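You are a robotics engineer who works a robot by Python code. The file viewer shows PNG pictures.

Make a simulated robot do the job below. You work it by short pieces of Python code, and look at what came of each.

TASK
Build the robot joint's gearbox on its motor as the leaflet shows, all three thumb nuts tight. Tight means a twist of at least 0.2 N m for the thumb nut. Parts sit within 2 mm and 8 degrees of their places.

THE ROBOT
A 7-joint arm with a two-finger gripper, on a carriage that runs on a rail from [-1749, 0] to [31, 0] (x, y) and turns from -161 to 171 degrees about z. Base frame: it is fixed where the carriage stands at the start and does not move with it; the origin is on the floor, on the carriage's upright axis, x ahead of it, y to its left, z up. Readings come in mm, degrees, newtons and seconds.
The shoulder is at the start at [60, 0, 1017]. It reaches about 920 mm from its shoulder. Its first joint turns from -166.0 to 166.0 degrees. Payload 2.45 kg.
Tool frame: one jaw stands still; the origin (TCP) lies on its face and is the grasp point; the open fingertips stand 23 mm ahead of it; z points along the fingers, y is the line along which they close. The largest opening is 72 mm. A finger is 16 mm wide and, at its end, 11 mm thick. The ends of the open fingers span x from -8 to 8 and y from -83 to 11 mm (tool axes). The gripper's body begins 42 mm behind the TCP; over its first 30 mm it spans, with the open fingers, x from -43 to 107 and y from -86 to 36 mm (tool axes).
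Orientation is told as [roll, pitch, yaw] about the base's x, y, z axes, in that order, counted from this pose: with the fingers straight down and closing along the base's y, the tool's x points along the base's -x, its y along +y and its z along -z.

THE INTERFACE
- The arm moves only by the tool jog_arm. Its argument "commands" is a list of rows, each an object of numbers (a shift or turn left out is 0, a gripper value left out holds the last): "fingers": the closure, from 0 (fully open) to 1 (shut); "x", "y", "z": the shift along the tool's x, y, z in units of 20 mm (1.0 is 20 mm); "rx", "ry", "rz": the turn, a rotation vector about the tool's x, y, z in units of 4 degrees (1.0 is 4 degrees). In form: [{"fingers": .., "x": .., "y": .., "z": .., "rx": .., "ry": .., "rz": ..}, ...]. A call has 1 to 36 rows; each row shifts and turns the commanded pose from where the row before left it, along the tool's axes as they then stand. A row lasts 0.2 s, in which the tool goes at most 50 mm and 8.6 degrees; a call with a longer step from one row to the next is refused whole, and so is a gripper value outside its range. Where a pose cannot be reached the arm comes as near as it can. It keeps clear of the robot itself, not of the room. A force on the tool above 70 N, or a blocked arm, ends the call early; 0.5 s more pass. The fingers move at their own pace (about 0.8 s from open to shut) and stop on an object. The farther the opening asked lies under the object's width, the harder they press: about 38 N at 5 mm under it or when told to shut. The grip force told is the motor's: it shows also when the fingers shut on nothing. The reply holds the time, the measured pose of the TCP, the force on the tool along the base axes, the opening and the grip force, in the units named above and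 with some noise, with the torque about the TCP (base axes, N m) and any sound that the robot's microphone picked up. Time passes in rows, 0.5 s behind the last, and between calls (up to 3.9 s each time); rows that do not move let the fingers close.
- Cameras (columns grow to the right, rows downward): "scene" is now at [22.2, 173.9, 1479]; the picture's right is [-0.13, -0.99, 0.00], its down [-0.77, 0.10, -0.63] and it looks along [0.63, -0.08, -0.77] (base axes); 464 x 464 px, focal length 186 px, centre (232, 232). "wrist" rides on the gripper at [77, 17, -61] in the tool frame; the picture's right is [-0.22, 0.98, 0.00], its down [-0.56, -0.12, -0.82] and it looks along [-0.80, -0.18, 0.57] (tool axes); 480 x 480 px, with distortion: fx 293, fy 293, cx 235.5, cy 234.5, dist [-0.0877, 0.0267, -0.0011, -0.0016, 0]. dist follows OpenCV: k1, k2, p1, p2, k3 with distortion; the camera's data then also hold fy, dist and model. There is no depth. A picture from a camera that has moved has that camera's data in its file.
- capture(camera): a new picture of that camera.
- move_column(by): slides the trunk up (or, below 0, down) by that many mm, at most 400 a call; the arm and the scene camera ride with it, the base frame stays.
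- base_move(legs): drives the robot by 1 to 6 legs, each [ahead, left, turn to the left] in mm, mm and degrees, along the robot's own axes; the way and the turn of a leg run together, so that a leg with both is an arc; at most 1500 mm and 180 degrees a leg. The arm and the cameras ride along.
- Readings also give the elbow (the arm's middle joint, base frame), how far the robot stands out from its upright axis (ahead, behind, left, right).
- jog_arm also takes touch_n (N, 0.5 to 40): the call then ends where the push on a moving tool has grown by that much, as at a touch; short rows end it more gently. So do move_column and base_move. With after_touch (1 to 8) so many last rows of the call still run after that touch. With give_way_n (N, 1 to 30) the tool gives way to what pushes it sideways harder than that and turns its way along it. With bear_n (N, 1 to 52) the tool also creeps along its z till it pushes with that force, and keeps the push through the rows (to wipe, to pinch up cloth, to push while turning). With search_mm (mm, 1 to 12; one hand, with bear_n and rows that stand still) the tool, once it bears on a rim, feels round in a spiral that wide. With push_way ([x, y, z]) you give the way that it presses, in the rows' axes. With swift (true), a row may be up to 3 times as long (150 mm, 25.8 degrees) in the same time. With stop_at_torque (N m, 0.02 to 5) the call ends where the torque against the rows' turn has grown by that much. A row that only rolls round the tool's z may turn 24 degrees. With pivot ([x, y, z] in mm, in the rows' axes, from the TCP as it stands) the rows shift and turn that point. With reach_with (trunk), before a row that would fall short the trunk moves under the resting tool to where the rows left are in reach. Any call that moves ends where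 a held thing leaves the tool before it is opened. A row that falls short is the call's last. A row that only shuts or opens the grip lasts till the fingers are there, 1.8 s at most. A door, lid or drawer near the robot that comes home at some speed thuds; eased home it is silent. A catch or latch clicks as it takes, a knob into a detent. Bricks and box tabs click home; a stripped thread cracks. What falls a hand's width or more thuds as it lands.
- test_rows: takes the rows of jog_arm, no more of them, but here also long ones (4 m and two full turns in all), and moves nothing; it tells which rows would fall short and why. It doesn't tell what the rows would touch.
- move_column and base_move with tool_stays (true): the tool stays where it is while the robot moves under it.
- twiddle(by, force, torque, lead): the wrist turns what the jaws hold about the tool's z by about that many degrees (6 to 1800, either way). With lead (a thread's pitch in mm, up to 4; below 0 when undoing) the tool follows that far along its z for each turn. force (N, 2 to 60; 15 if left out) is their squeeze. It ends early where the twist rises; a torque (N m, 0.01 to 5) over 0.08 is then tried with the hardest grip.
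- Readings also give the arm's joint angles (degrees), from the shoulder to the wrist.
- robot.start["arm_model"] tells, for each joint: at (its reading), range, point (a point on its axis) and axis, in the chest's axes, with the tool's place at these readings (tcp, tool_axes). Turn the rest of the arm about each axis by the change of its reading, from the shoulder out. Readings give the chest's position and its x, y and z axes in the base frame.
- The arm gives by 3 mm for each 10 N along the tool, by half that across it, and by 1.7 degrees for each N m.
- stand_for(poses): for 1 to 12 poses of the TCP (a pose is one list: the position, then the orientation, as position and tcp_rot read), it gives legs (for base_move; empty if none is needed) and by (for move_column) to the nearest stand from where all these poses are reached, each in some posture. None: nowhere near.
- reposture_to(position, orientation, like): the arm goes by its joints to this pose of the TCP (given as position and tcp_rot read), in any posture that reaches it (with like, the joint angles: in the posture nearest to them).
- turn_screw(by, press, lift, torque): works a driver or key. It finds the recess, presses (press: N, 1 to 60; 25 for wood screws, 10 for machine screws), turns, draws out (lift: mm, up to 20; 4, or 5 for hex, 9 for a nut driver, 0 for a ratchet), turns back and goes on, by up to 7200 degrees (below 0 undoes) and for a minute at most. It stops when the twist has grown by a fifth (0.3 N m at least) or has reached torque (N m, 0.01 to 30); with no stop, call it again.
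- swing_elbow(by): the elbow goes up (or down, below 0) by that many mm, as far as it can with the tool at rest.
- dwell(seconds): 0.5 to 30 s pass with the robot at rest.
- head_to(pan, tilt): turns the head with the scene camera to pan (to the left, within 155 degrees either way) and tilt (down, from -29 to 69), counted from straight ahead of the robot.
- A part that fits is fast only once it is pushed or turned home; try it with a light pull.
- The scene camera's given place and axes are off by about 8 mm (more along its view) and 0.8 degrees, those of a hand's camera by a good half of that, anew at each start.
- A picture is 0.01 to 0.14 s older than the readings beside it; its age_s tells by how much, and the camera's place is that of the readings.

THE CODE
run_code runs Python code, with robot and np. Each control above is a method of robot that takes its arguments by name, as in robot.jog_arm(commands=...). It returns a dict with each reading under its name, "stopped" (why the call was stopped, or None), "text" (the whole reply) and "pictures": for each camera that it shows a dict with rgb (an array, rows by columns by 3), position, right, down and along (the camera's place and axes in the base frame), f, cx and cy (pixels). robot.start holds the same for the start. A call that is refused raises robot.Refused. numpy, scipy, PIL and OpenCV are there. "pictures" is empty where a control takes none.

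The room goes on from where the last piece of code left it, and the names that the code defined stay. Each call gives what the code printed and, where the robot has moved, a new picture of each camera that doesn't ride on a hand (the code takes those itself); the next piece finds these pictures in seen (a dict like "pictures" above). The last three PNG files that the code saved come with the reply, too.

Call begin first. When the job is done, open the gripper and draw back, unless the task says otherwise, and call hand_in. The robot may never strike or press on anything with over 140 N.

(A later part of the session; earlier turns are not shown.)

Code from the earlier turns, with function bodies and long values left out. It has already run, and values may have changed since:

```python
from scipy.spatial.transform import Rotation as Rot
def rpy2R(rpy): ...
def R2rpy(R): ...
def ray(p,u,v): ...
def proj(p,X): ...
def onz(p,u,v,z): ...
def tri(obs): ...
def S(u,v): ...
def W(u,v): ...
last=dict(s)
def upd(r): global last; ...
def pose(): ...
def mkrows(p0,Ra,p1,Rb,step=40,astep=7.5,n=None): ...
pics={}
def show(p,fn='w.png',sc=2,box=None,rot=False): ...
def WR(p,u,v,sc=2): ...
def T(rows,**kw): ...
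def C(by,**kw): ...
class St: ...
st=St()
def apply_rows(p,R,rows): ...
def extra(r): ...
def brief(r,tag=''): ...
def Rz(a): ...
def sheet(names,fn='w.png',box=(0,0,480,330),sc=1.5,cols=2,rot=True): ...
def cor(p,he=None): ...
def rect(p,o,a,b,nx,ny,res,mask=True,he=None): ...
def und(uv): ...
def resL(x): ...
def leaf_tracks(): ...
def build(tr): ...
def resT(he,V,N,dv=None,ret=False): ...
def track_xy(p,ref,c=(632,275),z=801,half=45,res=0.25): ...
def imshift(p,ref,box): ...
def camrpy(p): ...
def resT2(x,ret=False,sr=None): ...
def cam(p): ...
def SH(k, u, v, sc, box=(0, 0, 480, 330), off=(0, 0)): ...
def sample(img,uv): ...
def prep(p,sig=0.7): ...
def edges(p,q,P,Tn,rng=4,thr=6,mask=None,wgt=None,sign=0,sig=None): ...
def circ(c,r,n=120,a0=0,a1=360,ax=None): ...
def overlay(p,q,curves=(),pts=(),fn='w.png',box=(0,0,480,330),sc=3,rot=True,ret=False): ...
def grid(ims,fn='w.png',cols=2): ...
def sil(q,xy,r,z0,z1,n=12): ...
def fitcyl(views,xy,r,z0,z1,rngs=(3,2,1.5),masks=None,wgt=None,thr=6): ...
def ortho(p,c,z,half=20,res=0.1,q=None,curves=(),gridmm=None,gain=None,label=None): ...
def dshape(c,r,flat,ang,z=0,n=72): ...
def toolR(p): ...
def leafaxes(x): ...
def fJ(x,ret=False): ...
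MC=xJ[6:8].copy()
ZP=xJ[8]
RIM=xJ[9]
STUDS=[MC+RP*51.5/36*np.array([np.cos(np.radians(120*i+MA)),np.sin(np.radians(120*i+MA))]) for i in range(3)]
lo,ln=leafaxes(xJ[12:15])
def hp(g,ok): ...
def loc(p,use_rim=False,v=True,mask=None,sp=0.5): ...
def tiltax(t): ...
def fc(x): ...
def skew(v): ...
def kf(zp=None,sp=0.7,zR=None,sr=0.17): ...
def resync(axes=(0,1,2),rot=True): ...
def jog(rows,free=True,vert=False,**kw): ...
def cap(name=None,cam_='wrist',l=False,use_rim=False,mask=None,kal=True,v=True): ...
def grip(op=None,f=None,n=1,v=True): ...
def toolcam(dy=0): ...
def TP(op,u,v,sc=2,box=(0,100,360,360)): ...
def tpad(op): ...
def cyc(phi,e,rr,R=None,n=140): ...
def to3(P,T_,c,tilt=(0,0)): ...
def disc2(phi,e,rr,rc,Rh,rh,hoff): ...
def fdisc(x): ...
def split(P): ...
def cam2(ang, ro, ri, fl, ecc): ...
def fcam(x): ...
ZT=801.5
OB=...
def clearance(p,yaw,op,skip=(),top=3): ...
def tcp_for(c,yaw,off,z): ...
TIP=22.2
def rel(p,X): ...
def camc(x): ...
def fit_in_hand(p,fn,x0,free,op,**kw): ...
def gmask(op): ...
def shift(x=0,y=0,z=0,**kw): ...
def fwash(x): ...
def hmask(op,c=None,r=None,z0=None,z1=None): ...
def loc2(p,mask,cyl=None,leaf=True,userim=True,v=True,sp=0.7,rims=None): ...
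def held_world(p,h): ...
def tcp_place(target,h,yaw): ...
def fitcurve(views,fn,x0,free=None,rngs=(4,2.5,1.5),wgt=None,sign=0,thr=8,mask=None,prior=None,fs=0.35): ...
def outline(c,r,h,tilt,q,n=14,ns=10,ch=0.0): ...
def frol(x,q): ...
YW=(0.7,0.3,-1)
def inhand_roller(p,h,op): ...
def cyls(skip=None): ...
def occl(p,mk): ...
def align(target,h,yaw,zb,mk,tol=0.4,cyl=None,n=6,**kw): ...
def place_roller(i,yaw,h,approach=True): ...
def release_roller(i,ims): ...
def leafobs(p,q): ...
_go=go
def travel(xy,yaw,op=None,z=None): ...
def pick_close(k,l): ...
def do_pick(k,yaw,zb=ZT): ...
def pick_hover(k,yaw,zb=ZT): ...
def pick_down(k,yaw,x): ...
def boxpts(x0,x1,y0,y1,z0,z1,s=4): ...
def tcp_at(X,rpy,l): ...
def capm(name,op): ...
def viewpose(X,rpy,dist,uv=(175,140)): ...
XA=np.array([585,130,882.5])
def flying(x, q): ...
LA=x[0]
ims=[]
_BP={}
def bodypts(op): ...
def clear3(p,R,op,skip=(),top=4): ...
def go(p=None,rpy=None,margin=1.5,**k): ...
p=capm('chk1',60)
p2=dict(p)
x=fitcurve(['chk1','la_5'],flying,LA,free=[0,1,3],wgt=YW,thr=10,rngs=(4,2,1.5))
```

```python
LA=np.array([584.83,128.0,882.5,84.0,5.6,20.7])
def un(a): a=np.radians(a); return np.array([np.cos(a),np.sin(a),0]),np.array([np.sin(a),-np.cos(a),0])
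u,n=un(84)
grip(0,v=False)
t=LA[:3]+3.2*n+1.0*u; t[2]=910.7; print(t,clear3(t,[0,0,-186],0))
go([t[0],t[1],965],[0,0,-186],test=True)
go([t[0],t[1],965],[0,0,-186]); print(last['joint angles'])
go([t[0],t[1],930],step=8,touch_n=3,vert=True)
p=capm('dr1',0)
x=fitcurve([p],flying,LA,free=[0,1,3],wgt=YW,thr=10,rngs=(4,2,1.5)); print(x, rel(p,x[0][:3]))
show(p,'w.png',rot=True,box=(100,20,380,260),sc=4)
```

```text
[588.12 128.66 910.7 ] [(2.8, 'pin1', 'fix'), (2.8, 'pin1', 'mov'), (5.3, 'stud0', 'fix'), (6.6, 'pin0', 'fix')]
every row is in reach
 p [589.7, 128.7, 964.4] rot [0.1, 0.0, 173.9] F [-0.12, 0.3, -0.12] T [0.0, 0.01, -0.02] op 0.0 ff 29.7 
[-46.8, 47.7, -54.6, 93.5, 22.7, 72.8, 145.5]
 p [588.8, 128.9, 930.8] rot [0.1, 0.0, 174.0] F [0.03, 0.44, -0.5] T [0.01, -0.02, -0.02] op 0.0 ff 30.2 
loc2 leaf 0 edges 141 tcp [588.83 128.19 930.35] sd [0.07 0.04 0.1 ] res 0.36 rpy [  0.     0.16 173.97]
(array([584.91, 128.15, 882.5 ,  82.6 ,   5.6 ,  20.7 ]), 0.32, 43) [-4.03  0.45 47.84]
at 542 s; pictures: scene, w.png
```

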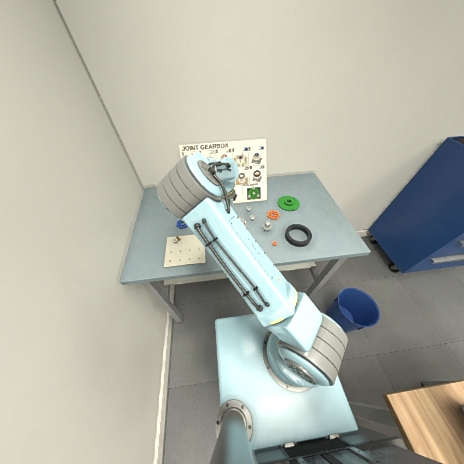

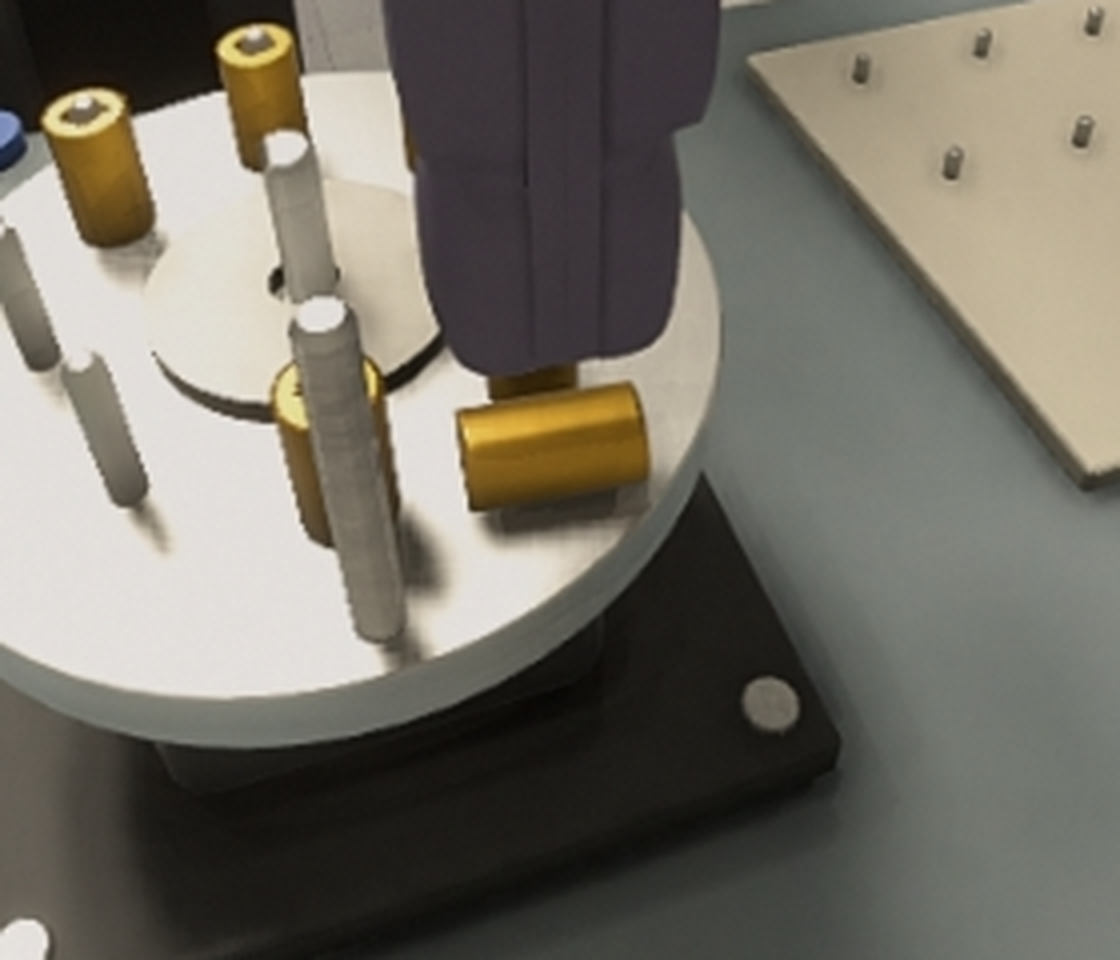

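```python
t=st.p-1.2*n+0.3*u
go([t[0],t[1],916],step=3,touch_n=2.5,vert=True,margin=0.5)
r=go([None,None,907.5],step=0.8,touch_n=2,vert=True,settle=0,margin=0.5)
r=jog([{'z':0.04},{'z':0.04},{},{},{}],free=False); brief(r)
p=cap('dr2'); loc2(p,occl(p,gmask(0)),cyl=cyls())
x=fitcurve([p],flying,LA,free=[0,1,3],wgt=YW,thr=10,rngs=(4,2,1.5)); print(x, rel(p,x[0][:3]))
show(p,'w.png',rot=True,box=(100,20,380,260),sc=4)
```

```text
p [587.6, 130.8, 917.2] rot [0.1, 0.0, 174.0] F [0.01, 0.11, -0.19] T [-0.01, 0.01, -0.03] op 0.0 ff 29.8 
 p [588.4, 129.9, 909.3] rot [0.1, 0.1, 174.0] F [0.1, 0.2, 0.3] T [0.02, 0.02, 0.02] op 0.0 ff 31.4 stopped in row 11: the force on the tool changed by as much as was asked; the commanded pose now lies on the row's line, as far along as the tool got
 p [588.4, 129.9, 909.2] rot [0.0, 0.1, 174.0] F [-0.05, 0.38, 4.89] T [0.02, 0.04, 0.0] op 0.0 ff 31.6 
loc2 leaf 0 edges 126 tcp [588.33 128.81 910.02] sd [0.09 0.05 0.11] res 0.42 rpy [ -0.04   0.19 174.03]
Traceback (most recent call last):
  File "code70", line 7, in <module>
    x=fitcurve([p],flying,LA,free=[0,1,3],wgt=YW,thr=10,rngs=(4,2,1.5)); print(x, rel(p,x[0][:3]))
  File "code47", line 19, in fitcurve
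    so=least_squares(f,x[free],loss='cauchy',f_scale=fs); x[free]=so.x
  File "code47", line 18, in f
    return np.concatenate(o)
           ~~~~~~~~~~~~~~^^^
ValueError: need at least one array to concatenate
at 548 s; pictures: scene
```

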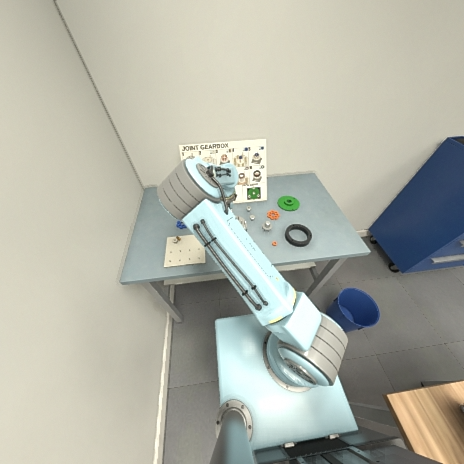

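```python
def drag(c0,a0,c1,a1,off,nrow=12):
    rows=[];p_,R_=st.p.copy(),st.R.copy()
    def tc(c,a): u,n=un(a); return np.array([c[0],c[1],0])+off[0]*n+off[1]*u
    base=tc(c0,a0); P0=st.p.copy(); Ra=st.R.copy()
    for i in range(1,nrow+1):
        f=i/nrow; c=np.array(c0)*(1-f)+np.array(c1)*f; a=a0+(a1-a0)*f
        p1=P0+tc(c,a)-base; R1=Rz(a-a0)@Ra; rows+=mkrows(p_,R_,p1,R1,n=1); p_,R_=p1,R1
    print('clear',clear3(p_,R_,0,top=2))
    r=jog(rows+[{},{}],free=False); brief(r); return r
drag((584.85,128.05),84,(584.7,133),102,(3.5,0.4))
p=cap('dr3'); ims=[overlay(p,cam(p),[],box=(100,20,380,260),sc=2.5,ret=True)]
go([None,None,913],step=0.8,free=False,margin=0); go([None,None,935],step=6,margin=0)
p=capm('dr4',0)
x=fitcurve([p],flying,[584.7,133,882.5,100,5.6,20.7],free=[0,1,3],wgt=YW,thr=10,rngs=(8,5,3,2,1.5)); print(x, rel(p,x[0][:3]))
P=flying(x[0],cam(p))[0]
ims+=[overlay(p,cam(p),[P[:12],P[12:24]],proj(cam(p),P[24:]),box=(100,20,380,260),sc=2.5,ret=True)]; grid(ims)
```

```text
clear [(2.7, 'pin1', 'fix'), (2.8, 'pin1', 'mov')]
 p [587.3, 133.5, 908.2] rot [0.1, 0.0, -168.2] F [-0.41, -1.89, 4.56] T [-0.05, 0.05, 0.01] op 0.0 ff 31.3 
 p [587.3, 135.2, 912.3] rot [0.1, 0.0, -168.2] F [-0.13, -0.28, 0.11] T [0.0, 0.02, 0.01] op 0.0 ff 29.7 
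 p [586.1, 134.9, 933.8] rot [0.1, 0.0, -168.2] F [0.59, 0.01, -0.04] T [-0.03, 0.0, 0.01] op 0.0 ff 30.6 
loc2 leaf 0 edges 145 tcp [587.44 134.93 934.12] sd [0.06 0.04 0.1 ] res 0.23 rpy [   0.08   -0.03 -168.24]
(array([584.67, 131.85, 882.5 ,  88.4 ,   5.6 ,  20.7 ]), 0.26, 44) [-3.31  2.37 51.63]
at 554 s; pictures: scene, w.png
```

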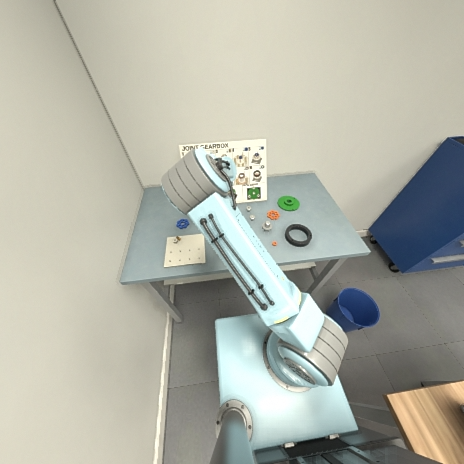

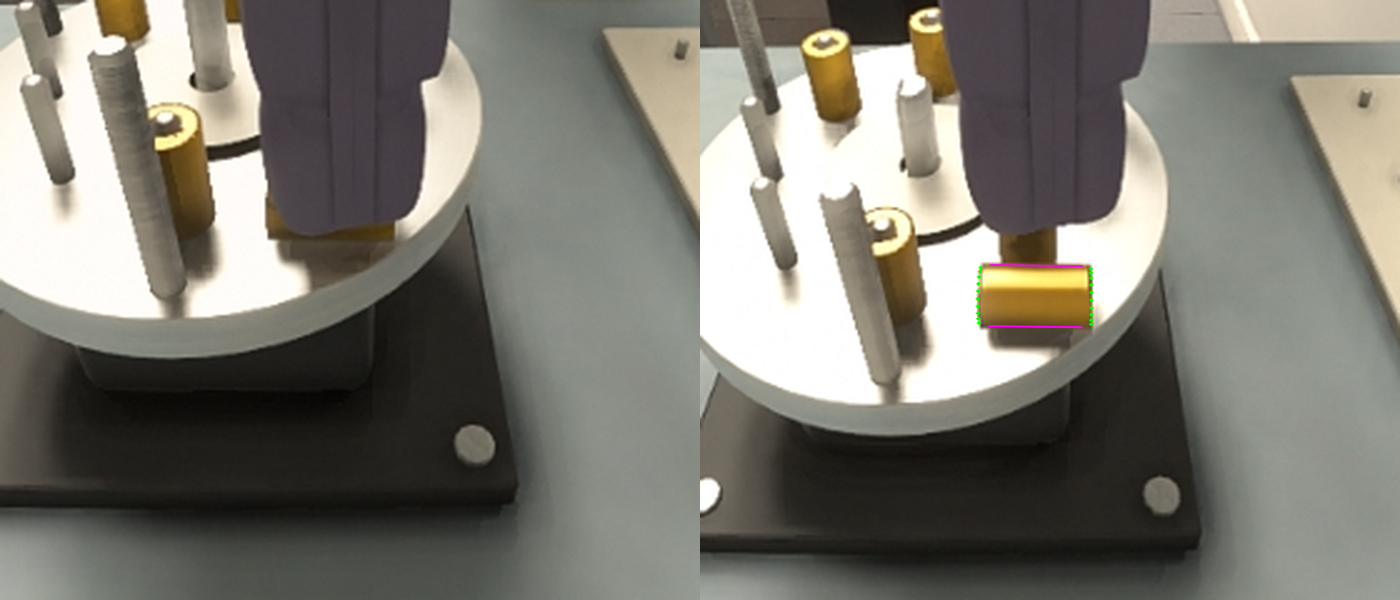

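```python
LA=x[0].copy(); u,n=un(LA[3])
t=LA[:3]+3.2*n
go([t[0],t[1],935],[0,0,LA[3]+90],v=False)
go([None,None,916],step=3,touch_n=2.5,vert=True,margin=0.5)
r=go([None,None,907.5],step=0.8,touch_n=2,vert=True,settle=0,margin=0.5)
r=jog([{'z':0.04},{'z':0.04},{},{},{}],free=False); brief(r)
drag(LA[:2],LA[3],LA[:2]+[-0.9,5.0],LA[3]+15,(3.2,0))
go([None,None,913],step=0.8,free=False,margin=0); go([None,None,935],step=6,margin=0)
p=capm('dr5',0)
x=fitcurve([p],flying,LA+[-.4,4,0,4,0,0],free=[0,1,3],wgt=YW,thr=10,rngs=(8,5,3,2,1.5)); print(x, rel(p,x[0][:3])); LA=x[0].copy()
P=flying(x[0],cam(p))[0]
overlay(p,cam(p),[P[:12],P[12:24]],proj(cam(p),P[24:]),box=(100,20,380,260),sc=4)
for da in (0,5,10,15):
  for sh in (1,2,3):
    a=LA[3]+da; u,n=un(a); half=10.35*np.cos(np.radians(da))+6*np.sin(np.radians(da))
    t=LA[:3]-u*(half+1)+sh*n; t[2]=ZP+1.8+TIP
    print(da,sh,clear3(t,[0,0,a+90],28,skip=('motor',),top=3))
```

```text
p [586.6, 131.7, 915.0] rot [0.1, 0.0, 178.5] F [-0.07, 0.11, 0.3] T [-0.01, 0.01, -0.04] op 0.0 ff 29.7 
 p [587.3, 130.8, 909.2] rot [0.1, 0.0, 178.5] F [-0.2, 0.8, -0.4] T [0.0, -0.02, 0.0] op 0.0 ff 31.6 stopped in row 10: the force on the tool changed by as much as was asked; the commanded pose now lies on the row's line, as far along as the tool got
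 p [587.3, 130.8, 909.1] rot [0.0, 0.0, 178.5] F [0.2, 0.36, 4.8] T [0.05, 0.07, 0.01] op 0.0 ff 31.9 
clear [(2.8, 'pin1', 'fix'), (3.5, 'pin1', 'mov')]
 p [587.5, 137.2, 909.6] rot [0.2, -0.3, -166.5] F [-0.73, -1.4, 4.59] T [-0.05, 0.04, -0.03] op 0.0 ff 31.7 
 p [586.3, 137.5, 913.0] rot [0.2, -0.3, -166.4] F [-0.06, -0.14, -0.02] T [-0.03, 0.03, -0.02] op 0.0 ff 29.9 
 p [586.6, 138.0, 936.2] rot [0.1, -0.3, -166.4] F [0.3, 0.12, -0.06] T [0.01, -0.03, 0.02] op 0.0 ff 29.4 
loc2 leaf 0 edges 145 tcp [587.64 137.69 935.93] sd [0.07 0.05 0.11] res 0.23 rpy [  -0.07   -0.39 -166.4 ]
(array([583.73, 135.8 , 882.5 ,  93.57,   5.6 ,  20.7 ]), 0.23, 43) [-3.89  0.98 53.46]
0 1 [(-1.5, 'pin0', 'fix'), (1.8, 'pin1', 'fix'), (2.8, 'stud0', 'fix')]
0 2 [(-1.6, 'pin0', 'fix'), (2.4, 'pin1', 'fix'), (2.6, 'stud0', 'fix')]
0 3 [(-1.5, 'pin0', 'fix'), (2.6, 'stud0', 'fix'), (3.1, 'pin1', 'fix')]
5 1 [(-2.3, 'pin0', 'fix'), (3.1, 'stud0', 'fix'), (3.3, 'pin1', 'fix')]
5 2 [(-2.5, 'pin0', 'fix'), (3.0, 'stud0', 'fix'), (3.9, 'pin1', 'fix')]
5 3 [(-2.5, 'pin0', 'fix'), (3.0, 'stud0', 'fix'), (4.6, 'pin1', 'fix')]
10 1 [(-3.3, 'pin0', 'fix'), (3.3, 'stud0', 'fix'), (4.8, 'pin1', 'fix')]
10 2 [(-2.8, 'pin0', 'fix'), (3.2, 'stud0', 'fix'), (5.4, 'pin1', 'fix')]
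10 3 [(-2.1, 'pin0', 'fix'), (3.2, 'stud0', 'fix'), (6.0, 'pin1', 'fix')]
15 1 [(-2.2, 'pin0', 'fix'), (3.3, 'stud0', 'fix'), (6.2, 'pin1', 'fix')]
15 2 [(-1.2, 'pin0', 'fix'), (3.3, 'stud0', 'fix'), (6.7, 'pin1', 'fix')]
15 3 [(-0.3, 'pin0', 'fix'), (3.2, 'stud0', 'fix'), (7.3, 'pin1', 'fix')]
at 566 s; pictures: scene, w.png
```

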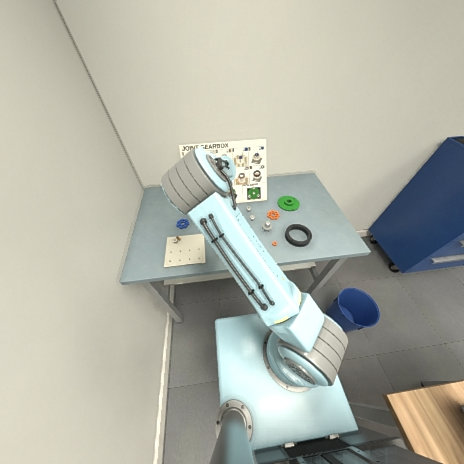

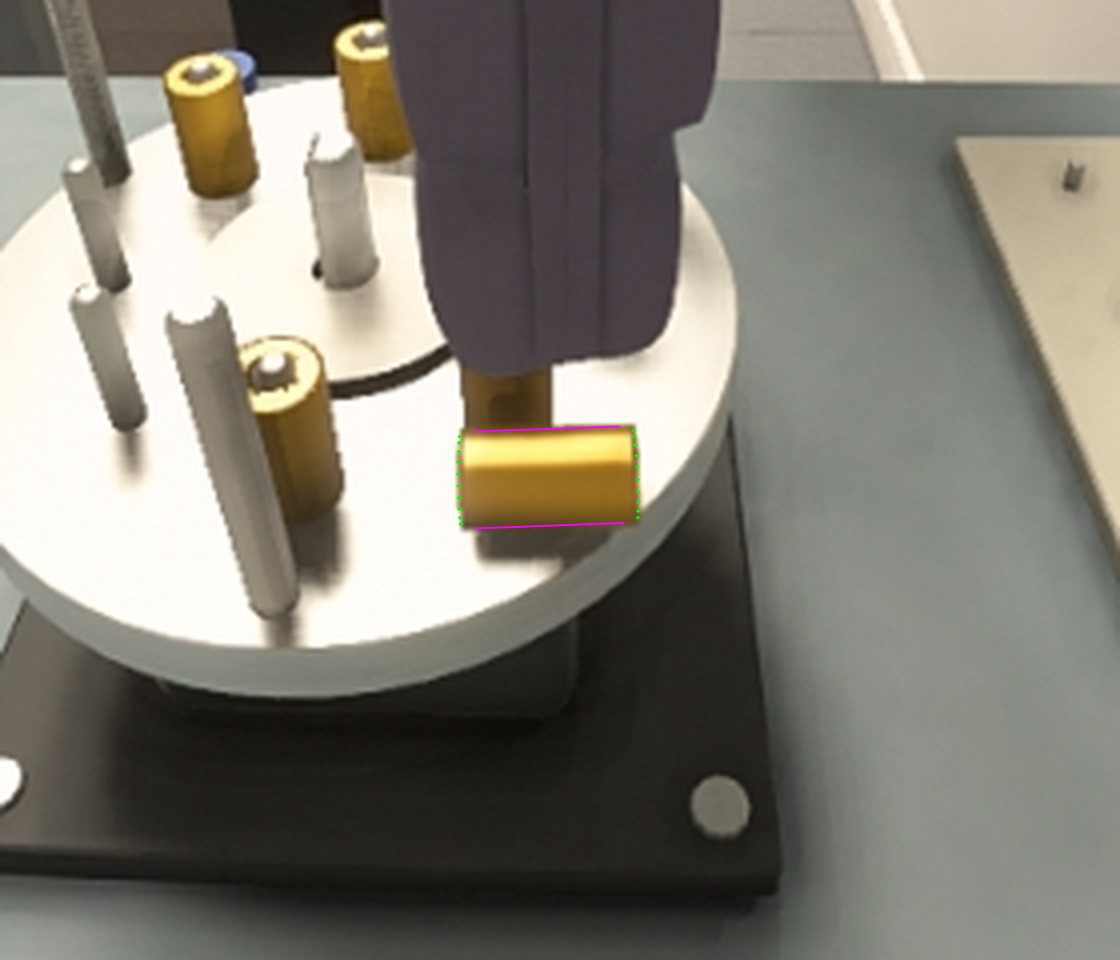

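```python
for uv in [(650,487),(632,465),(618,420),(612,370),(612,335),(600,290),(585,180),(575,50)]:
    o,d=ray(*TP(0,*uv,3,(0,0,480,330)))
    print(uv,[ (o+d*(x_-o[0])/d[0]).round(1) for x_ in (7,0)])
print('moving back edge (op 0), from the last picture')
for uv in [(650,352),(672,320),(680,230),(675,135),(702,122),(718,50)]:
    o,d=ray(*TP(0,*uv,4,(100,20,380,260))); print(uv,(o+d*(7-o[0])/d[0]).round(1))
for uv in [(470,372),(435,330),(418,230),(415,165),(400,110),(388,10)]:
    o,d=ray(*TP(0,*uv,4,(100,20,380,260))); print(uv,(o+d*(7-o[0])/d[0]).round(1))
```

```text
(650, 487) [array([ 7. , 10.4, 20.4]), array([ 0. ,  9.8, 28.2])]
(632, 465) [array([ 7. , 12.4, 16. ]), array([ 0. , 12. , 23.3])]
(618, 420) [array([ 7. , 13.5,  8.1]), array([ 0. , 13.2, 14.8])]
(612, 370) [array([ 7. , 13.6,  0.5]), array([ 0. , 13.3,  6.4])]
(612, 335) [array([ 7. , 13.2, -4.5]), array([ 0. , 12.8,  1. ])]
(600, 290) [array([  7. ,  13.9, -10.6]), array([-0. , 13.7, -5.7])]
(585, 180) [array([  7. ,  14.3, -23.6]), array([  0. ,  14. , -19.9])]
(575, 50) [array([  7. ,  14. , -36.5]), array([  0. ,  13.7, -34. ])]
moving back edge (op 0), from the last picture
(650, 352) [ 7.  -7.5 22.3]
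(672, 320) [ 7.  -9.6 18.3]
(680, 230) [ 7.  -9.8  6.8]
(675, 135) [ 7.  -8.8 -4.1]
(702, 122) [  7.  -11.1  -5.1]
(718, 50) [  7.  -12.  -12.2]
(470, 372) [ 7.  10.2 20.8]
(435, 330) [ 7.  13.  14.5]
(418, 230) [ 7.  13.6  2.3]
(415, 165) [ 7.  13.3 -4.7]
(400, 110) [  7.   14.  -10.3]
(388, 10) [  7.   14.1 -19.4]
at 566 s; pictures: none, as the robot has not moved
```

```python
def bodypts(op):
    k=round(op)
    if k not in _BP:
        f=np.vstack([boxpts(-8,8,0,11,19,22.2,1.5),boxpts(-8,8,0,13.5,-8,19,2),boxpts(-9,9,0,14.3,-42,-8,3)])
        _BP[k]={'fix':f,'mov':f*[1,-1,1]-[0,k,0],
       'body':boxpts(-43,45,-86,36,-110,-42,5),'cam':boxpts(45,110,-15,45,-100,-40,5),'wrist':boxpts(-55,55,-55,55,-240,-110,12)}
    return _BP[k]
_BP.clear()
u,n=un(LA[3]); t=LA[:3]+3.0*n+1.5*u
go([t[0],t[1],935],[0,0,LA[3]+90],v=False)
go([None,None,916],step=3,touch_n=2.5,vert=True,margin=0.5)
r=go([None,None,907.5],step=0.8,touch_n=2,vert=True,settle=0,margin=0.5)
r=jog([{'z':0.04},{'z':0.04},{},{},{}],free=False); brief(r)
drag(LA[:2],LA[3],LA[:2]+[-2.2,4.0],LA[3]+22,(3.0,1.5))
go([None,None,913],step=0.8,free=False,margin=0); go([None,None,935],step=6,margin=0)
p=capm('dr6',0)
x=fitcurve([p],flying,LA+[-1,3.2,0,6,0,0],free=[0,1,3],wgt=YW,thr=10,rngs=(8,5,3,2,1.5)); print(x, rel(p,x[0][:3])); LA=x[0].copy()
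P=flying(x[0],cam(p))[0]
overlay(p,cam(p),[P[:12],P[12:24]],proj(cam(p),P[24:]),box=(100,20,380,260),sc=4)
for da in (0,5,10):
  for sh in (0,1,2):
    a=LA[3]+da; u,n=un(a); half=10.35*np.cos(np.radians(da))+6*np.sin(np.radians(da))
    t=LA[:3]-u*(half+1)+sh*n; t[2]=ZP+1.8+TIP
    print(da,sh,clear3(t,[0,0,a+90],28,skip=('motor',),top=3))
```

```text
p [586.3, 138.0, 914.6] rot [0.3, 0.1, -176.2] F [-0.16, 0.07, 0.06] T [-0.03, -0.04, -0.01] op 0.0 ff 29.7 
 p [586.6, 137.2, 908.6] rot [0.3, 0.1, -176.2] F [0.1, -0.3, 0.0] T [0.01, 0.02, 0.0] op 0.0 ff 29.9 stopped in row 10: the force on the tool changed by as much as was asked; the commanded pose now lies on the row's line, as far along as the tool got
 p [586.6, 137.2, 908.5] rot [0.3, 0.1, -176.2] F [0.0, 0.61, 4.64] T [0.0, 0.0, -0.01] op 0.0 ff 31.2 
clear [(2.4, 'pin1', 'fix'), (4.2, 'pin1', 'mov')]
 p [583.8, 141.0, 909.1] rot [0.0, 0.3, -154.7] F [1.41, -1.35, 5.33] T [-0.05, -0.03, 0.01] op 0.0 ff 32.2 
 p [583.3, 142.5, 913.4] rot [-0.1, 0.3, -154.7] F [0.07, -0.21, -0.22] T [0.03, -0.01, -0.01] op 0.0 ff 29.5 
 p [583.3, 142.7, 935.7] rot [-0.1, 0.3, -154.7] F [0.46, 0.31, -0.41] T [0.01, 0.01, 0.02] op 0.0 ff 29.9 
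loc2 leaf 0 edges 148 tcp [583.81 142.08 935.9 ] sd [0.05 0.05 0.09] res 0.25 rpy [  -0.14    0.37 -154.71]
(array([581.72, 138.82, 882.5 ,  99.35,   5.6 ,  20.7 ]), 0.21, 43) [-3.63  2.18 53.37]
0 0 [(-0.4, 'pin1', 'fix'), (2.7, 'pin0', 'fix'), (7.6, 'stud0', 'fix')]
0 1 [(0.3, 'pin1', 'fix'), (2.7, 'pin0', 'fix'), (7.6, 'stud0', 'fix')]
0 2 [(1.1, 'pin1', 'fix'), (2.7, 'pin0', 'fix'), (7.6, 'stud0', 'fix')]
5 0 [(1.1, 'pin1', 'fix'), (1.6, 'pin0', 'fix'), (7.8, 'stud0', 'fix')]
5 1 [(1.7, 'pin0', 'fix'), (1.8, 'pin1', 'fix'), (7.8, 'stud0', 'fix')]
5 2 [(1.9, 'pin0', 'fix'), (2.5, 'pin1', 'fix'), (7.9, 'stud0', 'fix')]
10 0 [(1.1, 'pin0', 'fix'), (2.6, 'pin1', 'fix'), (7.8, 'stud0', 'fix')]
10 1 [(1.6, 'pin0', 'fix'), (3.2, 'pin1', 'fix'), (7.8, 'stud0', 'fix')]
10 2 [(2.2, 'pin0', 'fix'), (3.9, 'pin1', 'fix'), (7.9, 'stud0', 'fix')]
at 579 s; pictures: scene, w.png
```

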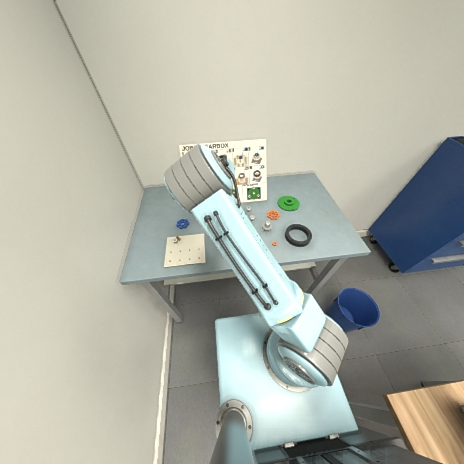

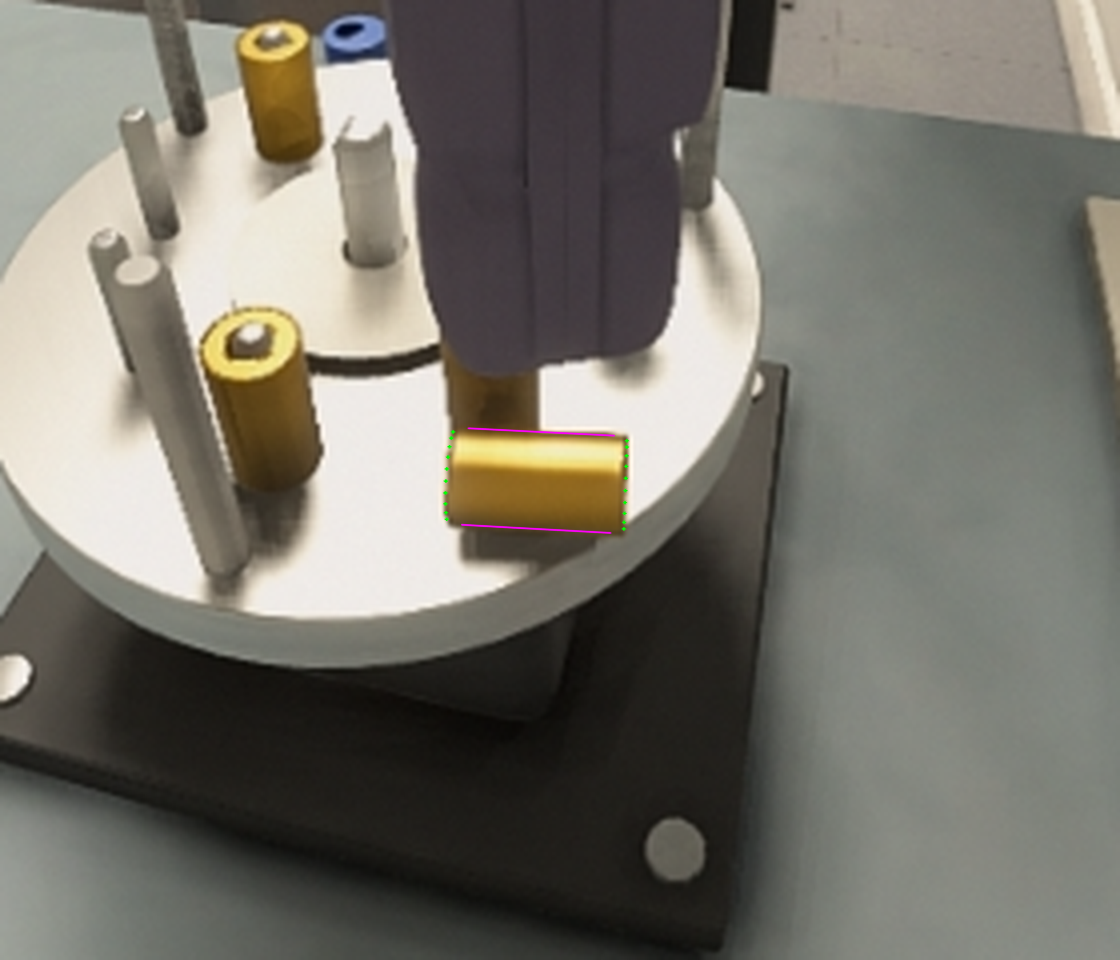

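```python
def lying_grasp(c,beta,pitch=50,gap=1.2,zs=ZT):
    "c centre of lying roller; the wrist leans toward beta"
    R=rpy2R([0,pitch,beta]); s_,c_=np.sin(np.radians(pitch)),np.cos(np.radians(pitch))
    depth=TIP*c_+8*s_; da=depth+1.0-5.9
    xe=(TIP*c_-da)/s_   # where the roller's axis leaves the pad's end
    u,n=un(beta); X=np.array([c[0],c[1],zs+5.9])+u*(-1.0)
    return X-R@np.array([xe,-5.9-gap,TIP]),R
res=[]
for S_ in [(620,260),(600,230),(640,230),(450,200),(440,180),(470,-10),(440,-20),(660,220),(680,240)]:
    for b in range(-180,180,15):
        t,R=lying_grasp(S_,b); c=clear3(t,R,19,skip=('table',),top=1)[0]
        w=t-R[:,2]*181; d=np.linalg.norm(w-[60,0,1017])
        if c[0]>2.5 and 380<d<700 and abs(b)<=150: res.append((S_,b,c,round(d)))
for r_ in res: print(r_)
```

```text
((620, 260), -60, (5.0, 'motor', 'body'), 661)
((620, 260), 90, (7.5, 'bdisc', 'body'), 695)
((620, 260), 105, (7.4, 'tray', 'body'), 659)
((620, 260), 120, (7.4, 'tray', 'body'), 621)
((620, 260), 135, (7.4, 'tray', 'body'), 581)
((620, 260), 150, (7.4, 'tray', 'body'), 543)
((600, 230), 75, (15.0, 'bdisc', 'body'), 692)
((600, 230), 90, (7.4, 'tray', 'body'), 661)
((600, 230), 105, (7.4, 'tray', 'body'), 626)
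((600, 230), 120, (7.4, 'tray', 'body'), 587)
((600, 230), 135, (7.4, 'tray', 'body'), 547)
((600, 230), 150, (7.4, 'tray', 'body'), 509)
((640, 230), -60, (6.3, 'mbase1', 'body'), 675)
((640, 230), 90, (9.3, 'bdisc', 'body'), 694)
((640, 230), 105, (7.5, 'bdisc', 'body'), 658)
((640, 230), 120, (7.4, 'tray', 'body'), 618)
((640, 230), 135, (7.4, 'tray', 'body'), 579)
((640, 230), 150, (7.4, 'tray', 'body'), 541)
((450, 200), 45, (3.5, 'motor', 'body'), 590)
((450, 200), 60, (4.3, 'peg2', 'body'), 576)
((450, 200), 75, (4.7, 'peg2', 'body'), 555)
((450, 200), 90, (7.4, 'tray', 'body'), 527)
((450, 200), 105, (7.4, 'tray', 'body'), 494)
((450, 200), 135, (7.4, 'tray', 'body'), 418)
((440, 180), 60, (3.9, 'motor', 'body'), 556)
((440, 180), 75, (6.1, 'peg2', 'body'), 534)
((440, 180), 105, (3.4, 'peg2', 'body'), 473)
((440, 180), 120, (7.4, 'tray', 'body'), 436)
((440, 180), 135, (7.4, 'tray', 'body'), 397)
((470, -10), -105, (10.3, 'ocam', 'body'), 417)
((470, -10), -90, (9.0, 'ocam', 'body'), 455)
((470, -10), -75, (10.2, 'ocam', 'body'), 489)
((440, -20), -105, (15.5, 'table', 'body'), 394)
((440, -20), -90, (14.3, 'ring', 'body'), 431)
((440, -20), -75, (11.5, 'ocam', 'body'), 465)
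((440, -20), -60, (9.8, 'ocam', 'body'), 493)
((660, 220), -75, (3.2, 'motor', 'body'), 655)
((660, 220), 105, (15.0, 'bdisc', 'body'), 668)
((660, 220), 120, (9.0, 'bdisc', 'body'), 629)
((660, 220), 135, (7.5, 'bdisc', 'body'), 589)
((660, 220), 150, (7.5, 'bdisc', 'body'), 553)
((680, 240), -75, (8.2, 'leaflet', 'wrist'), 678)
((680, 240), 105, (7.5, 'bdisc', 'body'), 696)
((680, 240), 120, (7.5, 'bdisc', 'body'), 656)
((680, 240), 135, (7.5, 'bdisc', 'body'), 617)
((680, 240), 150, (7.5, 'bdisc', 'body'), 580)
at 579 s; pictures: none, as the robot has not moved
```

```python
a=LA[3]+7; u,n=un(a); half=10.35*np.cos(np.radians(7))+6*np.sin(np.radians(7))
t=LA[:3]-u*(half+0.9)+2*n; t[2]=ZP+1.8+TIP
st.skip=('motor',)
grip(28,v=False); go([t[0],t[1],930],[0,0,a+90],v=False,step=5)
for it in range(3):
    p=cap(); loc2(p,occl(p,gmask(28)),cyl=cyls()); e=p['ttcp']-t; print(e)
    if np.hypot(*e[:2])<0.45: break
    go(st.p-[e[0]*.8,e[1]*.8,-2],v=False,settle=0,free=False); go(st.p-[0,0,2],v=False,free=False)
st.p=p['ttcp'].copy()
r=go([None,None,t[2]],step=2,touch_n=2,vert=True,margin=0.5,free=False)
p=cap('ga1'); loc2(p,occl(p,gmask(28)),cyl=cyls())
x=fitcurve([p],flying,LA,free=[0,1,3],wgt=YW,thr=10,rngs=(3,2,1.5)); print(x, rel(p,x[0][:3]))
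ims=[overlay(p,cam(p),[],box=(120,60,360,260),sc=3,ret=True)]
if not r['stopped']:
    grip(0,n=2); go([None,None,t[2]+5],step=2,margin=0)
    p=cap('ga2'); ims+=[overlay(p,cam(p),[],box=(120,60,360,260),sc=3,ret=True)]
grid(ims)
```

```text
loc2 leaf 0 edges 158 tcp [586.54 128.03 929.95] sd [0.05 0.04 0.08] res 0.23 rpy [   0.37   -0.02 -163.65]
[-0.45  0.07 29.27]
loc2 leaf 0 edges 160 tcp [586.93 128.07 929.86] sd [0.05 0.04 0.08] res 0.3 rpy [   0.3     0.03 -163.58]
[-0.06  0.12 29.18]
 p [586.4, 127.7, 900.1] rot [0.3, 0.0, -163.6] F [-0.27, -0.42, -0.05] T [-0.01, 0.04, -0.02] op 28.0 ff 0.2 
loc2 leaf 0 edges 137 tcp [586.82 127.76 901.59] sd [0.09 0.07 0.1 ] res 0.56 rpy [   0.19    0.07 -163.5 ]
(array([582.01, 138.77, 882.5 , 102.44,   5.6 ,  20.7 ]), 0.27, 31) [ -1.51 -11.98  19.05]
grip 1.000 p [586.4, 127.7, 900.0] rot [0.3, 0.0, -163.6] F [-0.01, 0.03, 0.18] T [-0.01, -0.03, 0.03] op 20.4 ff 37.9 
 p [585.4, 127.2, 906.0] rot [0.3, 0.0, -163.6] F [0.04, 0.3, -0.02] T [0.01, 0.0, -0.03] op 20.4 ff 37.7
at 589 s; pictures: scene, w.png
```

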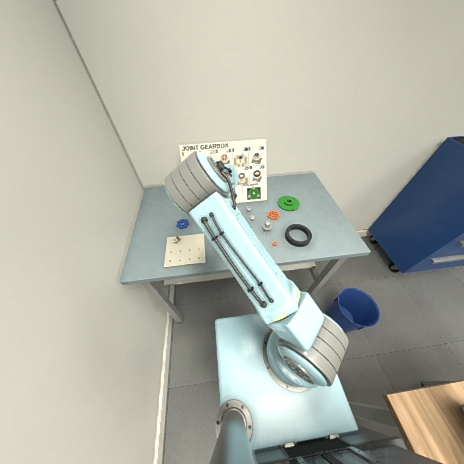

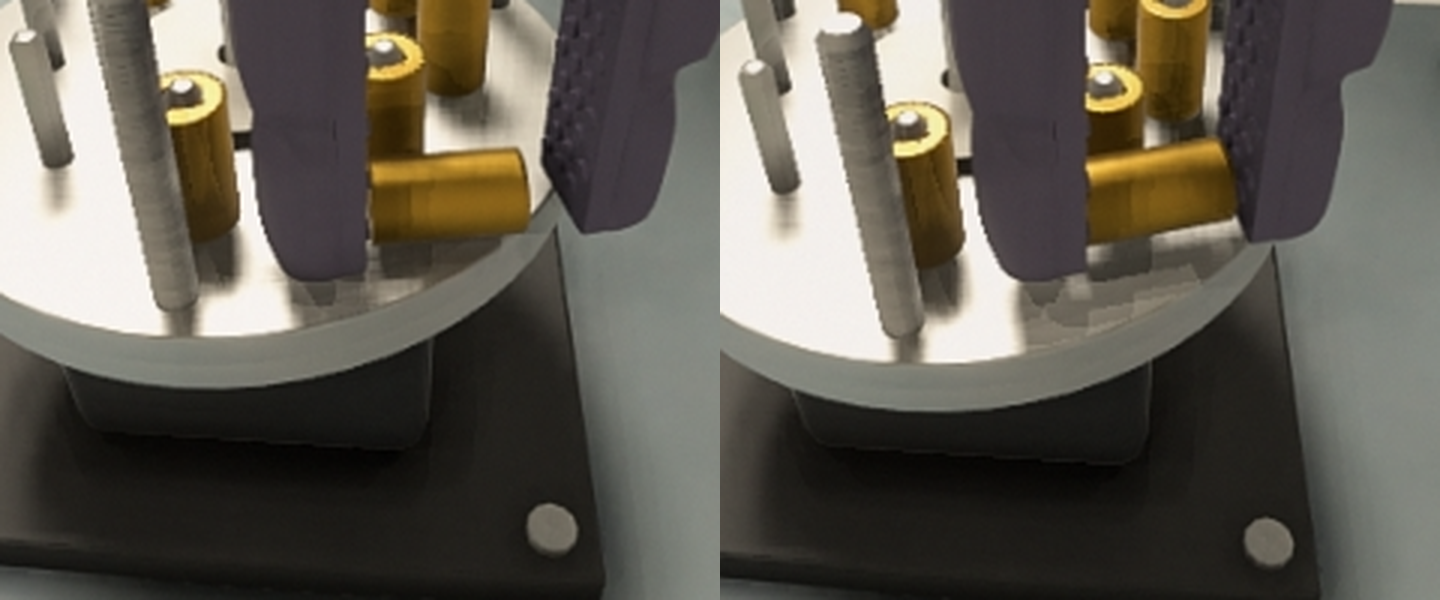

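```python
go([620,165,906],step=8,settle=0); st.skip=()
go([655,215,845],[0,0,110+90],step=8,settle=0); st.skip=('table',)
go([None,None,829],step=4)
r=go([None,None,821],step=1,touch_n=2,vert=True,settle=0)
p=cap('ga3'); ims=[overlay(p,cam(p),[],box=(120,60,360,260),sc=3,ret=True)]
grip(27,v=False); shift(y=1.0,v=False); go([None,None,860],step=6,v=False); st.skip=()
p=cap('ga4')
x=fitcurve([p],flying,[651,225,ZT+5.9,110,5.6,20.7],free=[0,1,3],wgt=YW,thr=10,rngs=(8,5,3,2,1.5)); print(x); LA=x[0].copy()
P=flying(x[0],cam(p))[0]
ims+=[overlay(p,cam(p),[P[:12],P[12:24]],proj(cam(p),P[24:]),box=(120,60,360,260),sc=3,ret=True)]; grid(ims)
```

```text
p [621.0, 165.1, 906.2] rot [0.4, 0.0, -163.6] F [0.5, -0.3, 0.2] T [0.02, -0.02, 0.03] op 20.4 ff 37.6 
 p [653.8, 214.4, 846.1] rot [0.0, -0.3, -160.0] F [1.0, 0.6, -0.9] T [0.0, 0.01, -0.01] op 20.4 ff 38.0 
 p [654.9, 215.0, 829.0] rot [0.0, -0.3, -160.0] F [-0.04, 0.14, -0.61] T [0.01, 0.02, 0.03] op 20.4 ff 37.5 
 p [653.9, 215.4, 826.5] rot [0.0, -0.3, -160.0] F [0.6, 0.9, 0.1] T [0.01, -0.01, 0.04] op 20.4 ff 38.1 stopped in row 6: the force on the tool changed by as much as was asked; the commanded pose now lies on the row's line, as far along as the tool got
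(array([648.62, 224.16, 807.4 , 110.79,   5.6 ,  20.7 ]), 0.19, 40)
at 599 s; pictures: scene, w.png
```

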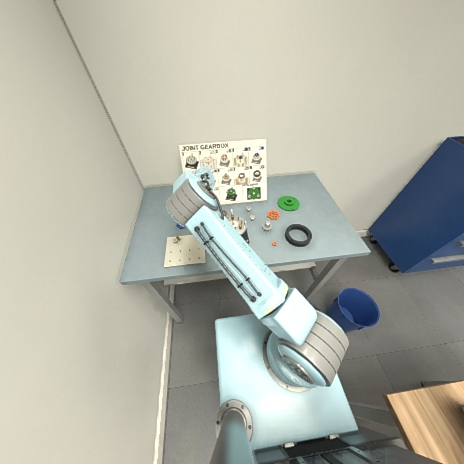

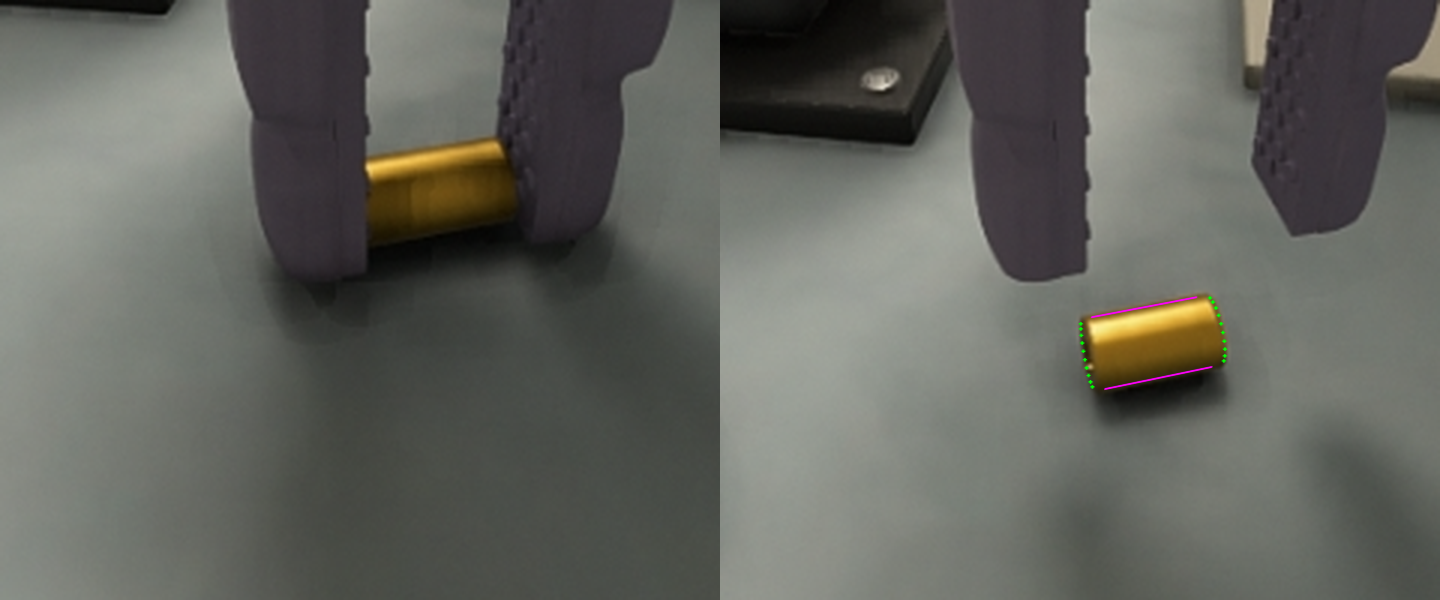

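```python
go([630,250,940],v=False)
go(None,[0,0,-40],v=False,settle=0); go(None,[0,0,70],v=False,settle=0); go(None,[0,0,110.8],v=False)
t,R=lying_grasp(LA,LA[3]); print(t,clear3(t,R,19,skip=('table',)))
go(t+[0,0,60],R,test=True); go(t,R,test=True)
go(t+[0,0,60],R,fingers=1-19/71.8); print(last['joint angles'])
go(t+[0,0,25],step=10)
p=cap('st1',l=True)
x=fitcurve([p],flying,LA,free=[0,1,3],wgt=YW,thr=10,rngs=(8,5,3,2,1.5)); print(x)
P=flying(x[0],cam(p))[0]
overlay(p,cam(p),[P[:12],P[12:24]],proj(cam(p),P[24:]),box=(0,0,480,480),sc=2)
```

```text
[636.66 235.64 822.9 ] [(8.4, 'bdisc', 'body'), (15.5, 'table', 'body'), (34.3, 'tray', 'body'), (34.4, 'rE', 'wrist')]
every row is in reach
every row is in reach
 p [638.9, 234.9, 883.6] rot [0.2, 50.0, 110.9] F [0.63, -0.24, -0.06] T [-0.02, -0.01, 0.0] op 18.4 ff 0.1 
[-38.2, 60.9, -6.8, 70.0, -69.6, 84.3, -77.1]
 p [635.7, 235.0, 847.5] rot [0.2, 50.0, 110.9] F [0.15, -0.5, -0.1] T [-0.02, -0.04, 0.02] op 18.4 ff 0.1 
loc n 0 0 tcp [636.91 235.04 848.17] d [0. 0. 0.] sd [0.5 0.5 0.5] res None rpy [  0.16  49.93 110.8 ]
(array([648.63, 225.37, 807.4 , 111.06,   5.6 ,  20.7 ]), 0.2, 23)
at 613 s; pictures: scene, w.png
```

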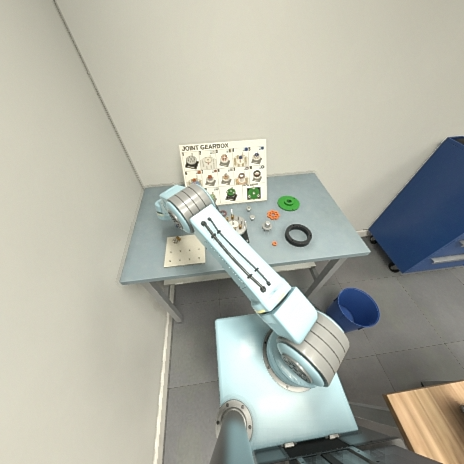

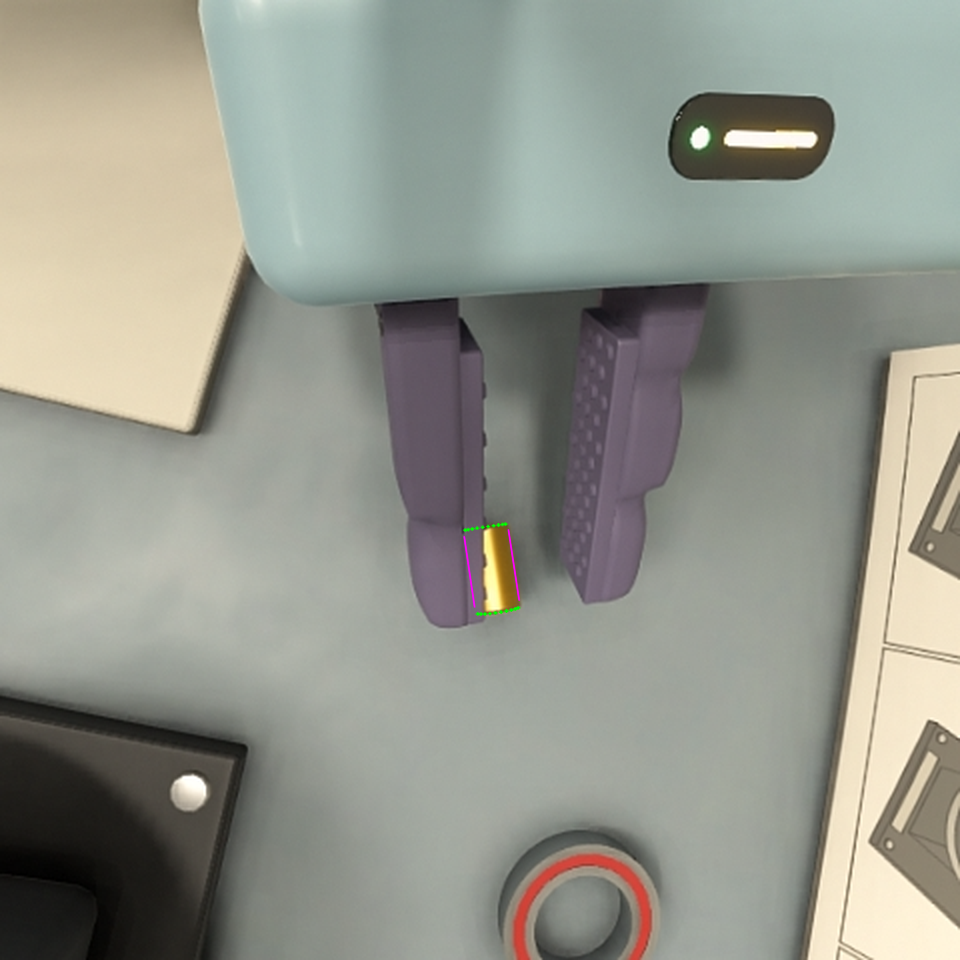

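```python
LA=x[0].copy(); t,R=lying_grasp(LA,111)
st.skip=('table',)
r=go(t+[0,0,5],step=4,touch_n=2.5,vert=True); assert not r['stopped']
r=go(t-[0,0,4],step=0.8,touch_n=2,vert=True,settle=0)
p=cap('st2'); x=fitcurve([p],flying,LA,free=[0,1,3],wgt=YW,thr=10,rngs=(5,3,2,1.5)); print(x,rel(p,x[0][:3]))
ims=[overlay(p,cam(p),[],box=(150,100,310,260),sc=4,ret=True)]
grip(0,n=2); go(st.p+[0,0,12],step=3)
p=cap('st3'); ims+=[overlay(p,cam(p),[],box=(150,100,310,260),sc=4,ret=True)]; grid(ims)
```

```text
p [636.5, 237.5, 828.1] rot [0.2, 50.0, 110.9] F [0.34, -0.01, 0.05] T [-0.02, -0.02, -0.01] op 18.4 ff 0.1 
 p [638.5, 237.5, 821.0] rot [0.2, 49.9, 110.7] F [-0.1, 0.7, -0.5] T [-0.01, -0.02, 0.01] op 18.4 ff 0.0 stopped in row 11: the force on the tool changed by as much as was asked; the commanded pose now lies on the row's line, as far along as the tool got
(array([648.32, 225.36, 807.4 , 111.3 ,   5.6 ,  20.7 ]), 0.12, 30) [-1.34 -6.69 20.52]
grip 1.000 p [638.4, 237.6, 821.0] rot [0.2, 49.9, 110.7] F [-0.05, 0.03, 0.31] T [0.0, -0.01, 0.02] op 9.8 ff 38.1 
 p [637.1, 237.2, 832.4] rot [0.2, 49.9, 110.7] F [0.55, 0.11, -0.22] T [0.02, -0.01, 0.01] op 9.8 ff 37.5
at 620 s; pictures: scene, w.png
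```

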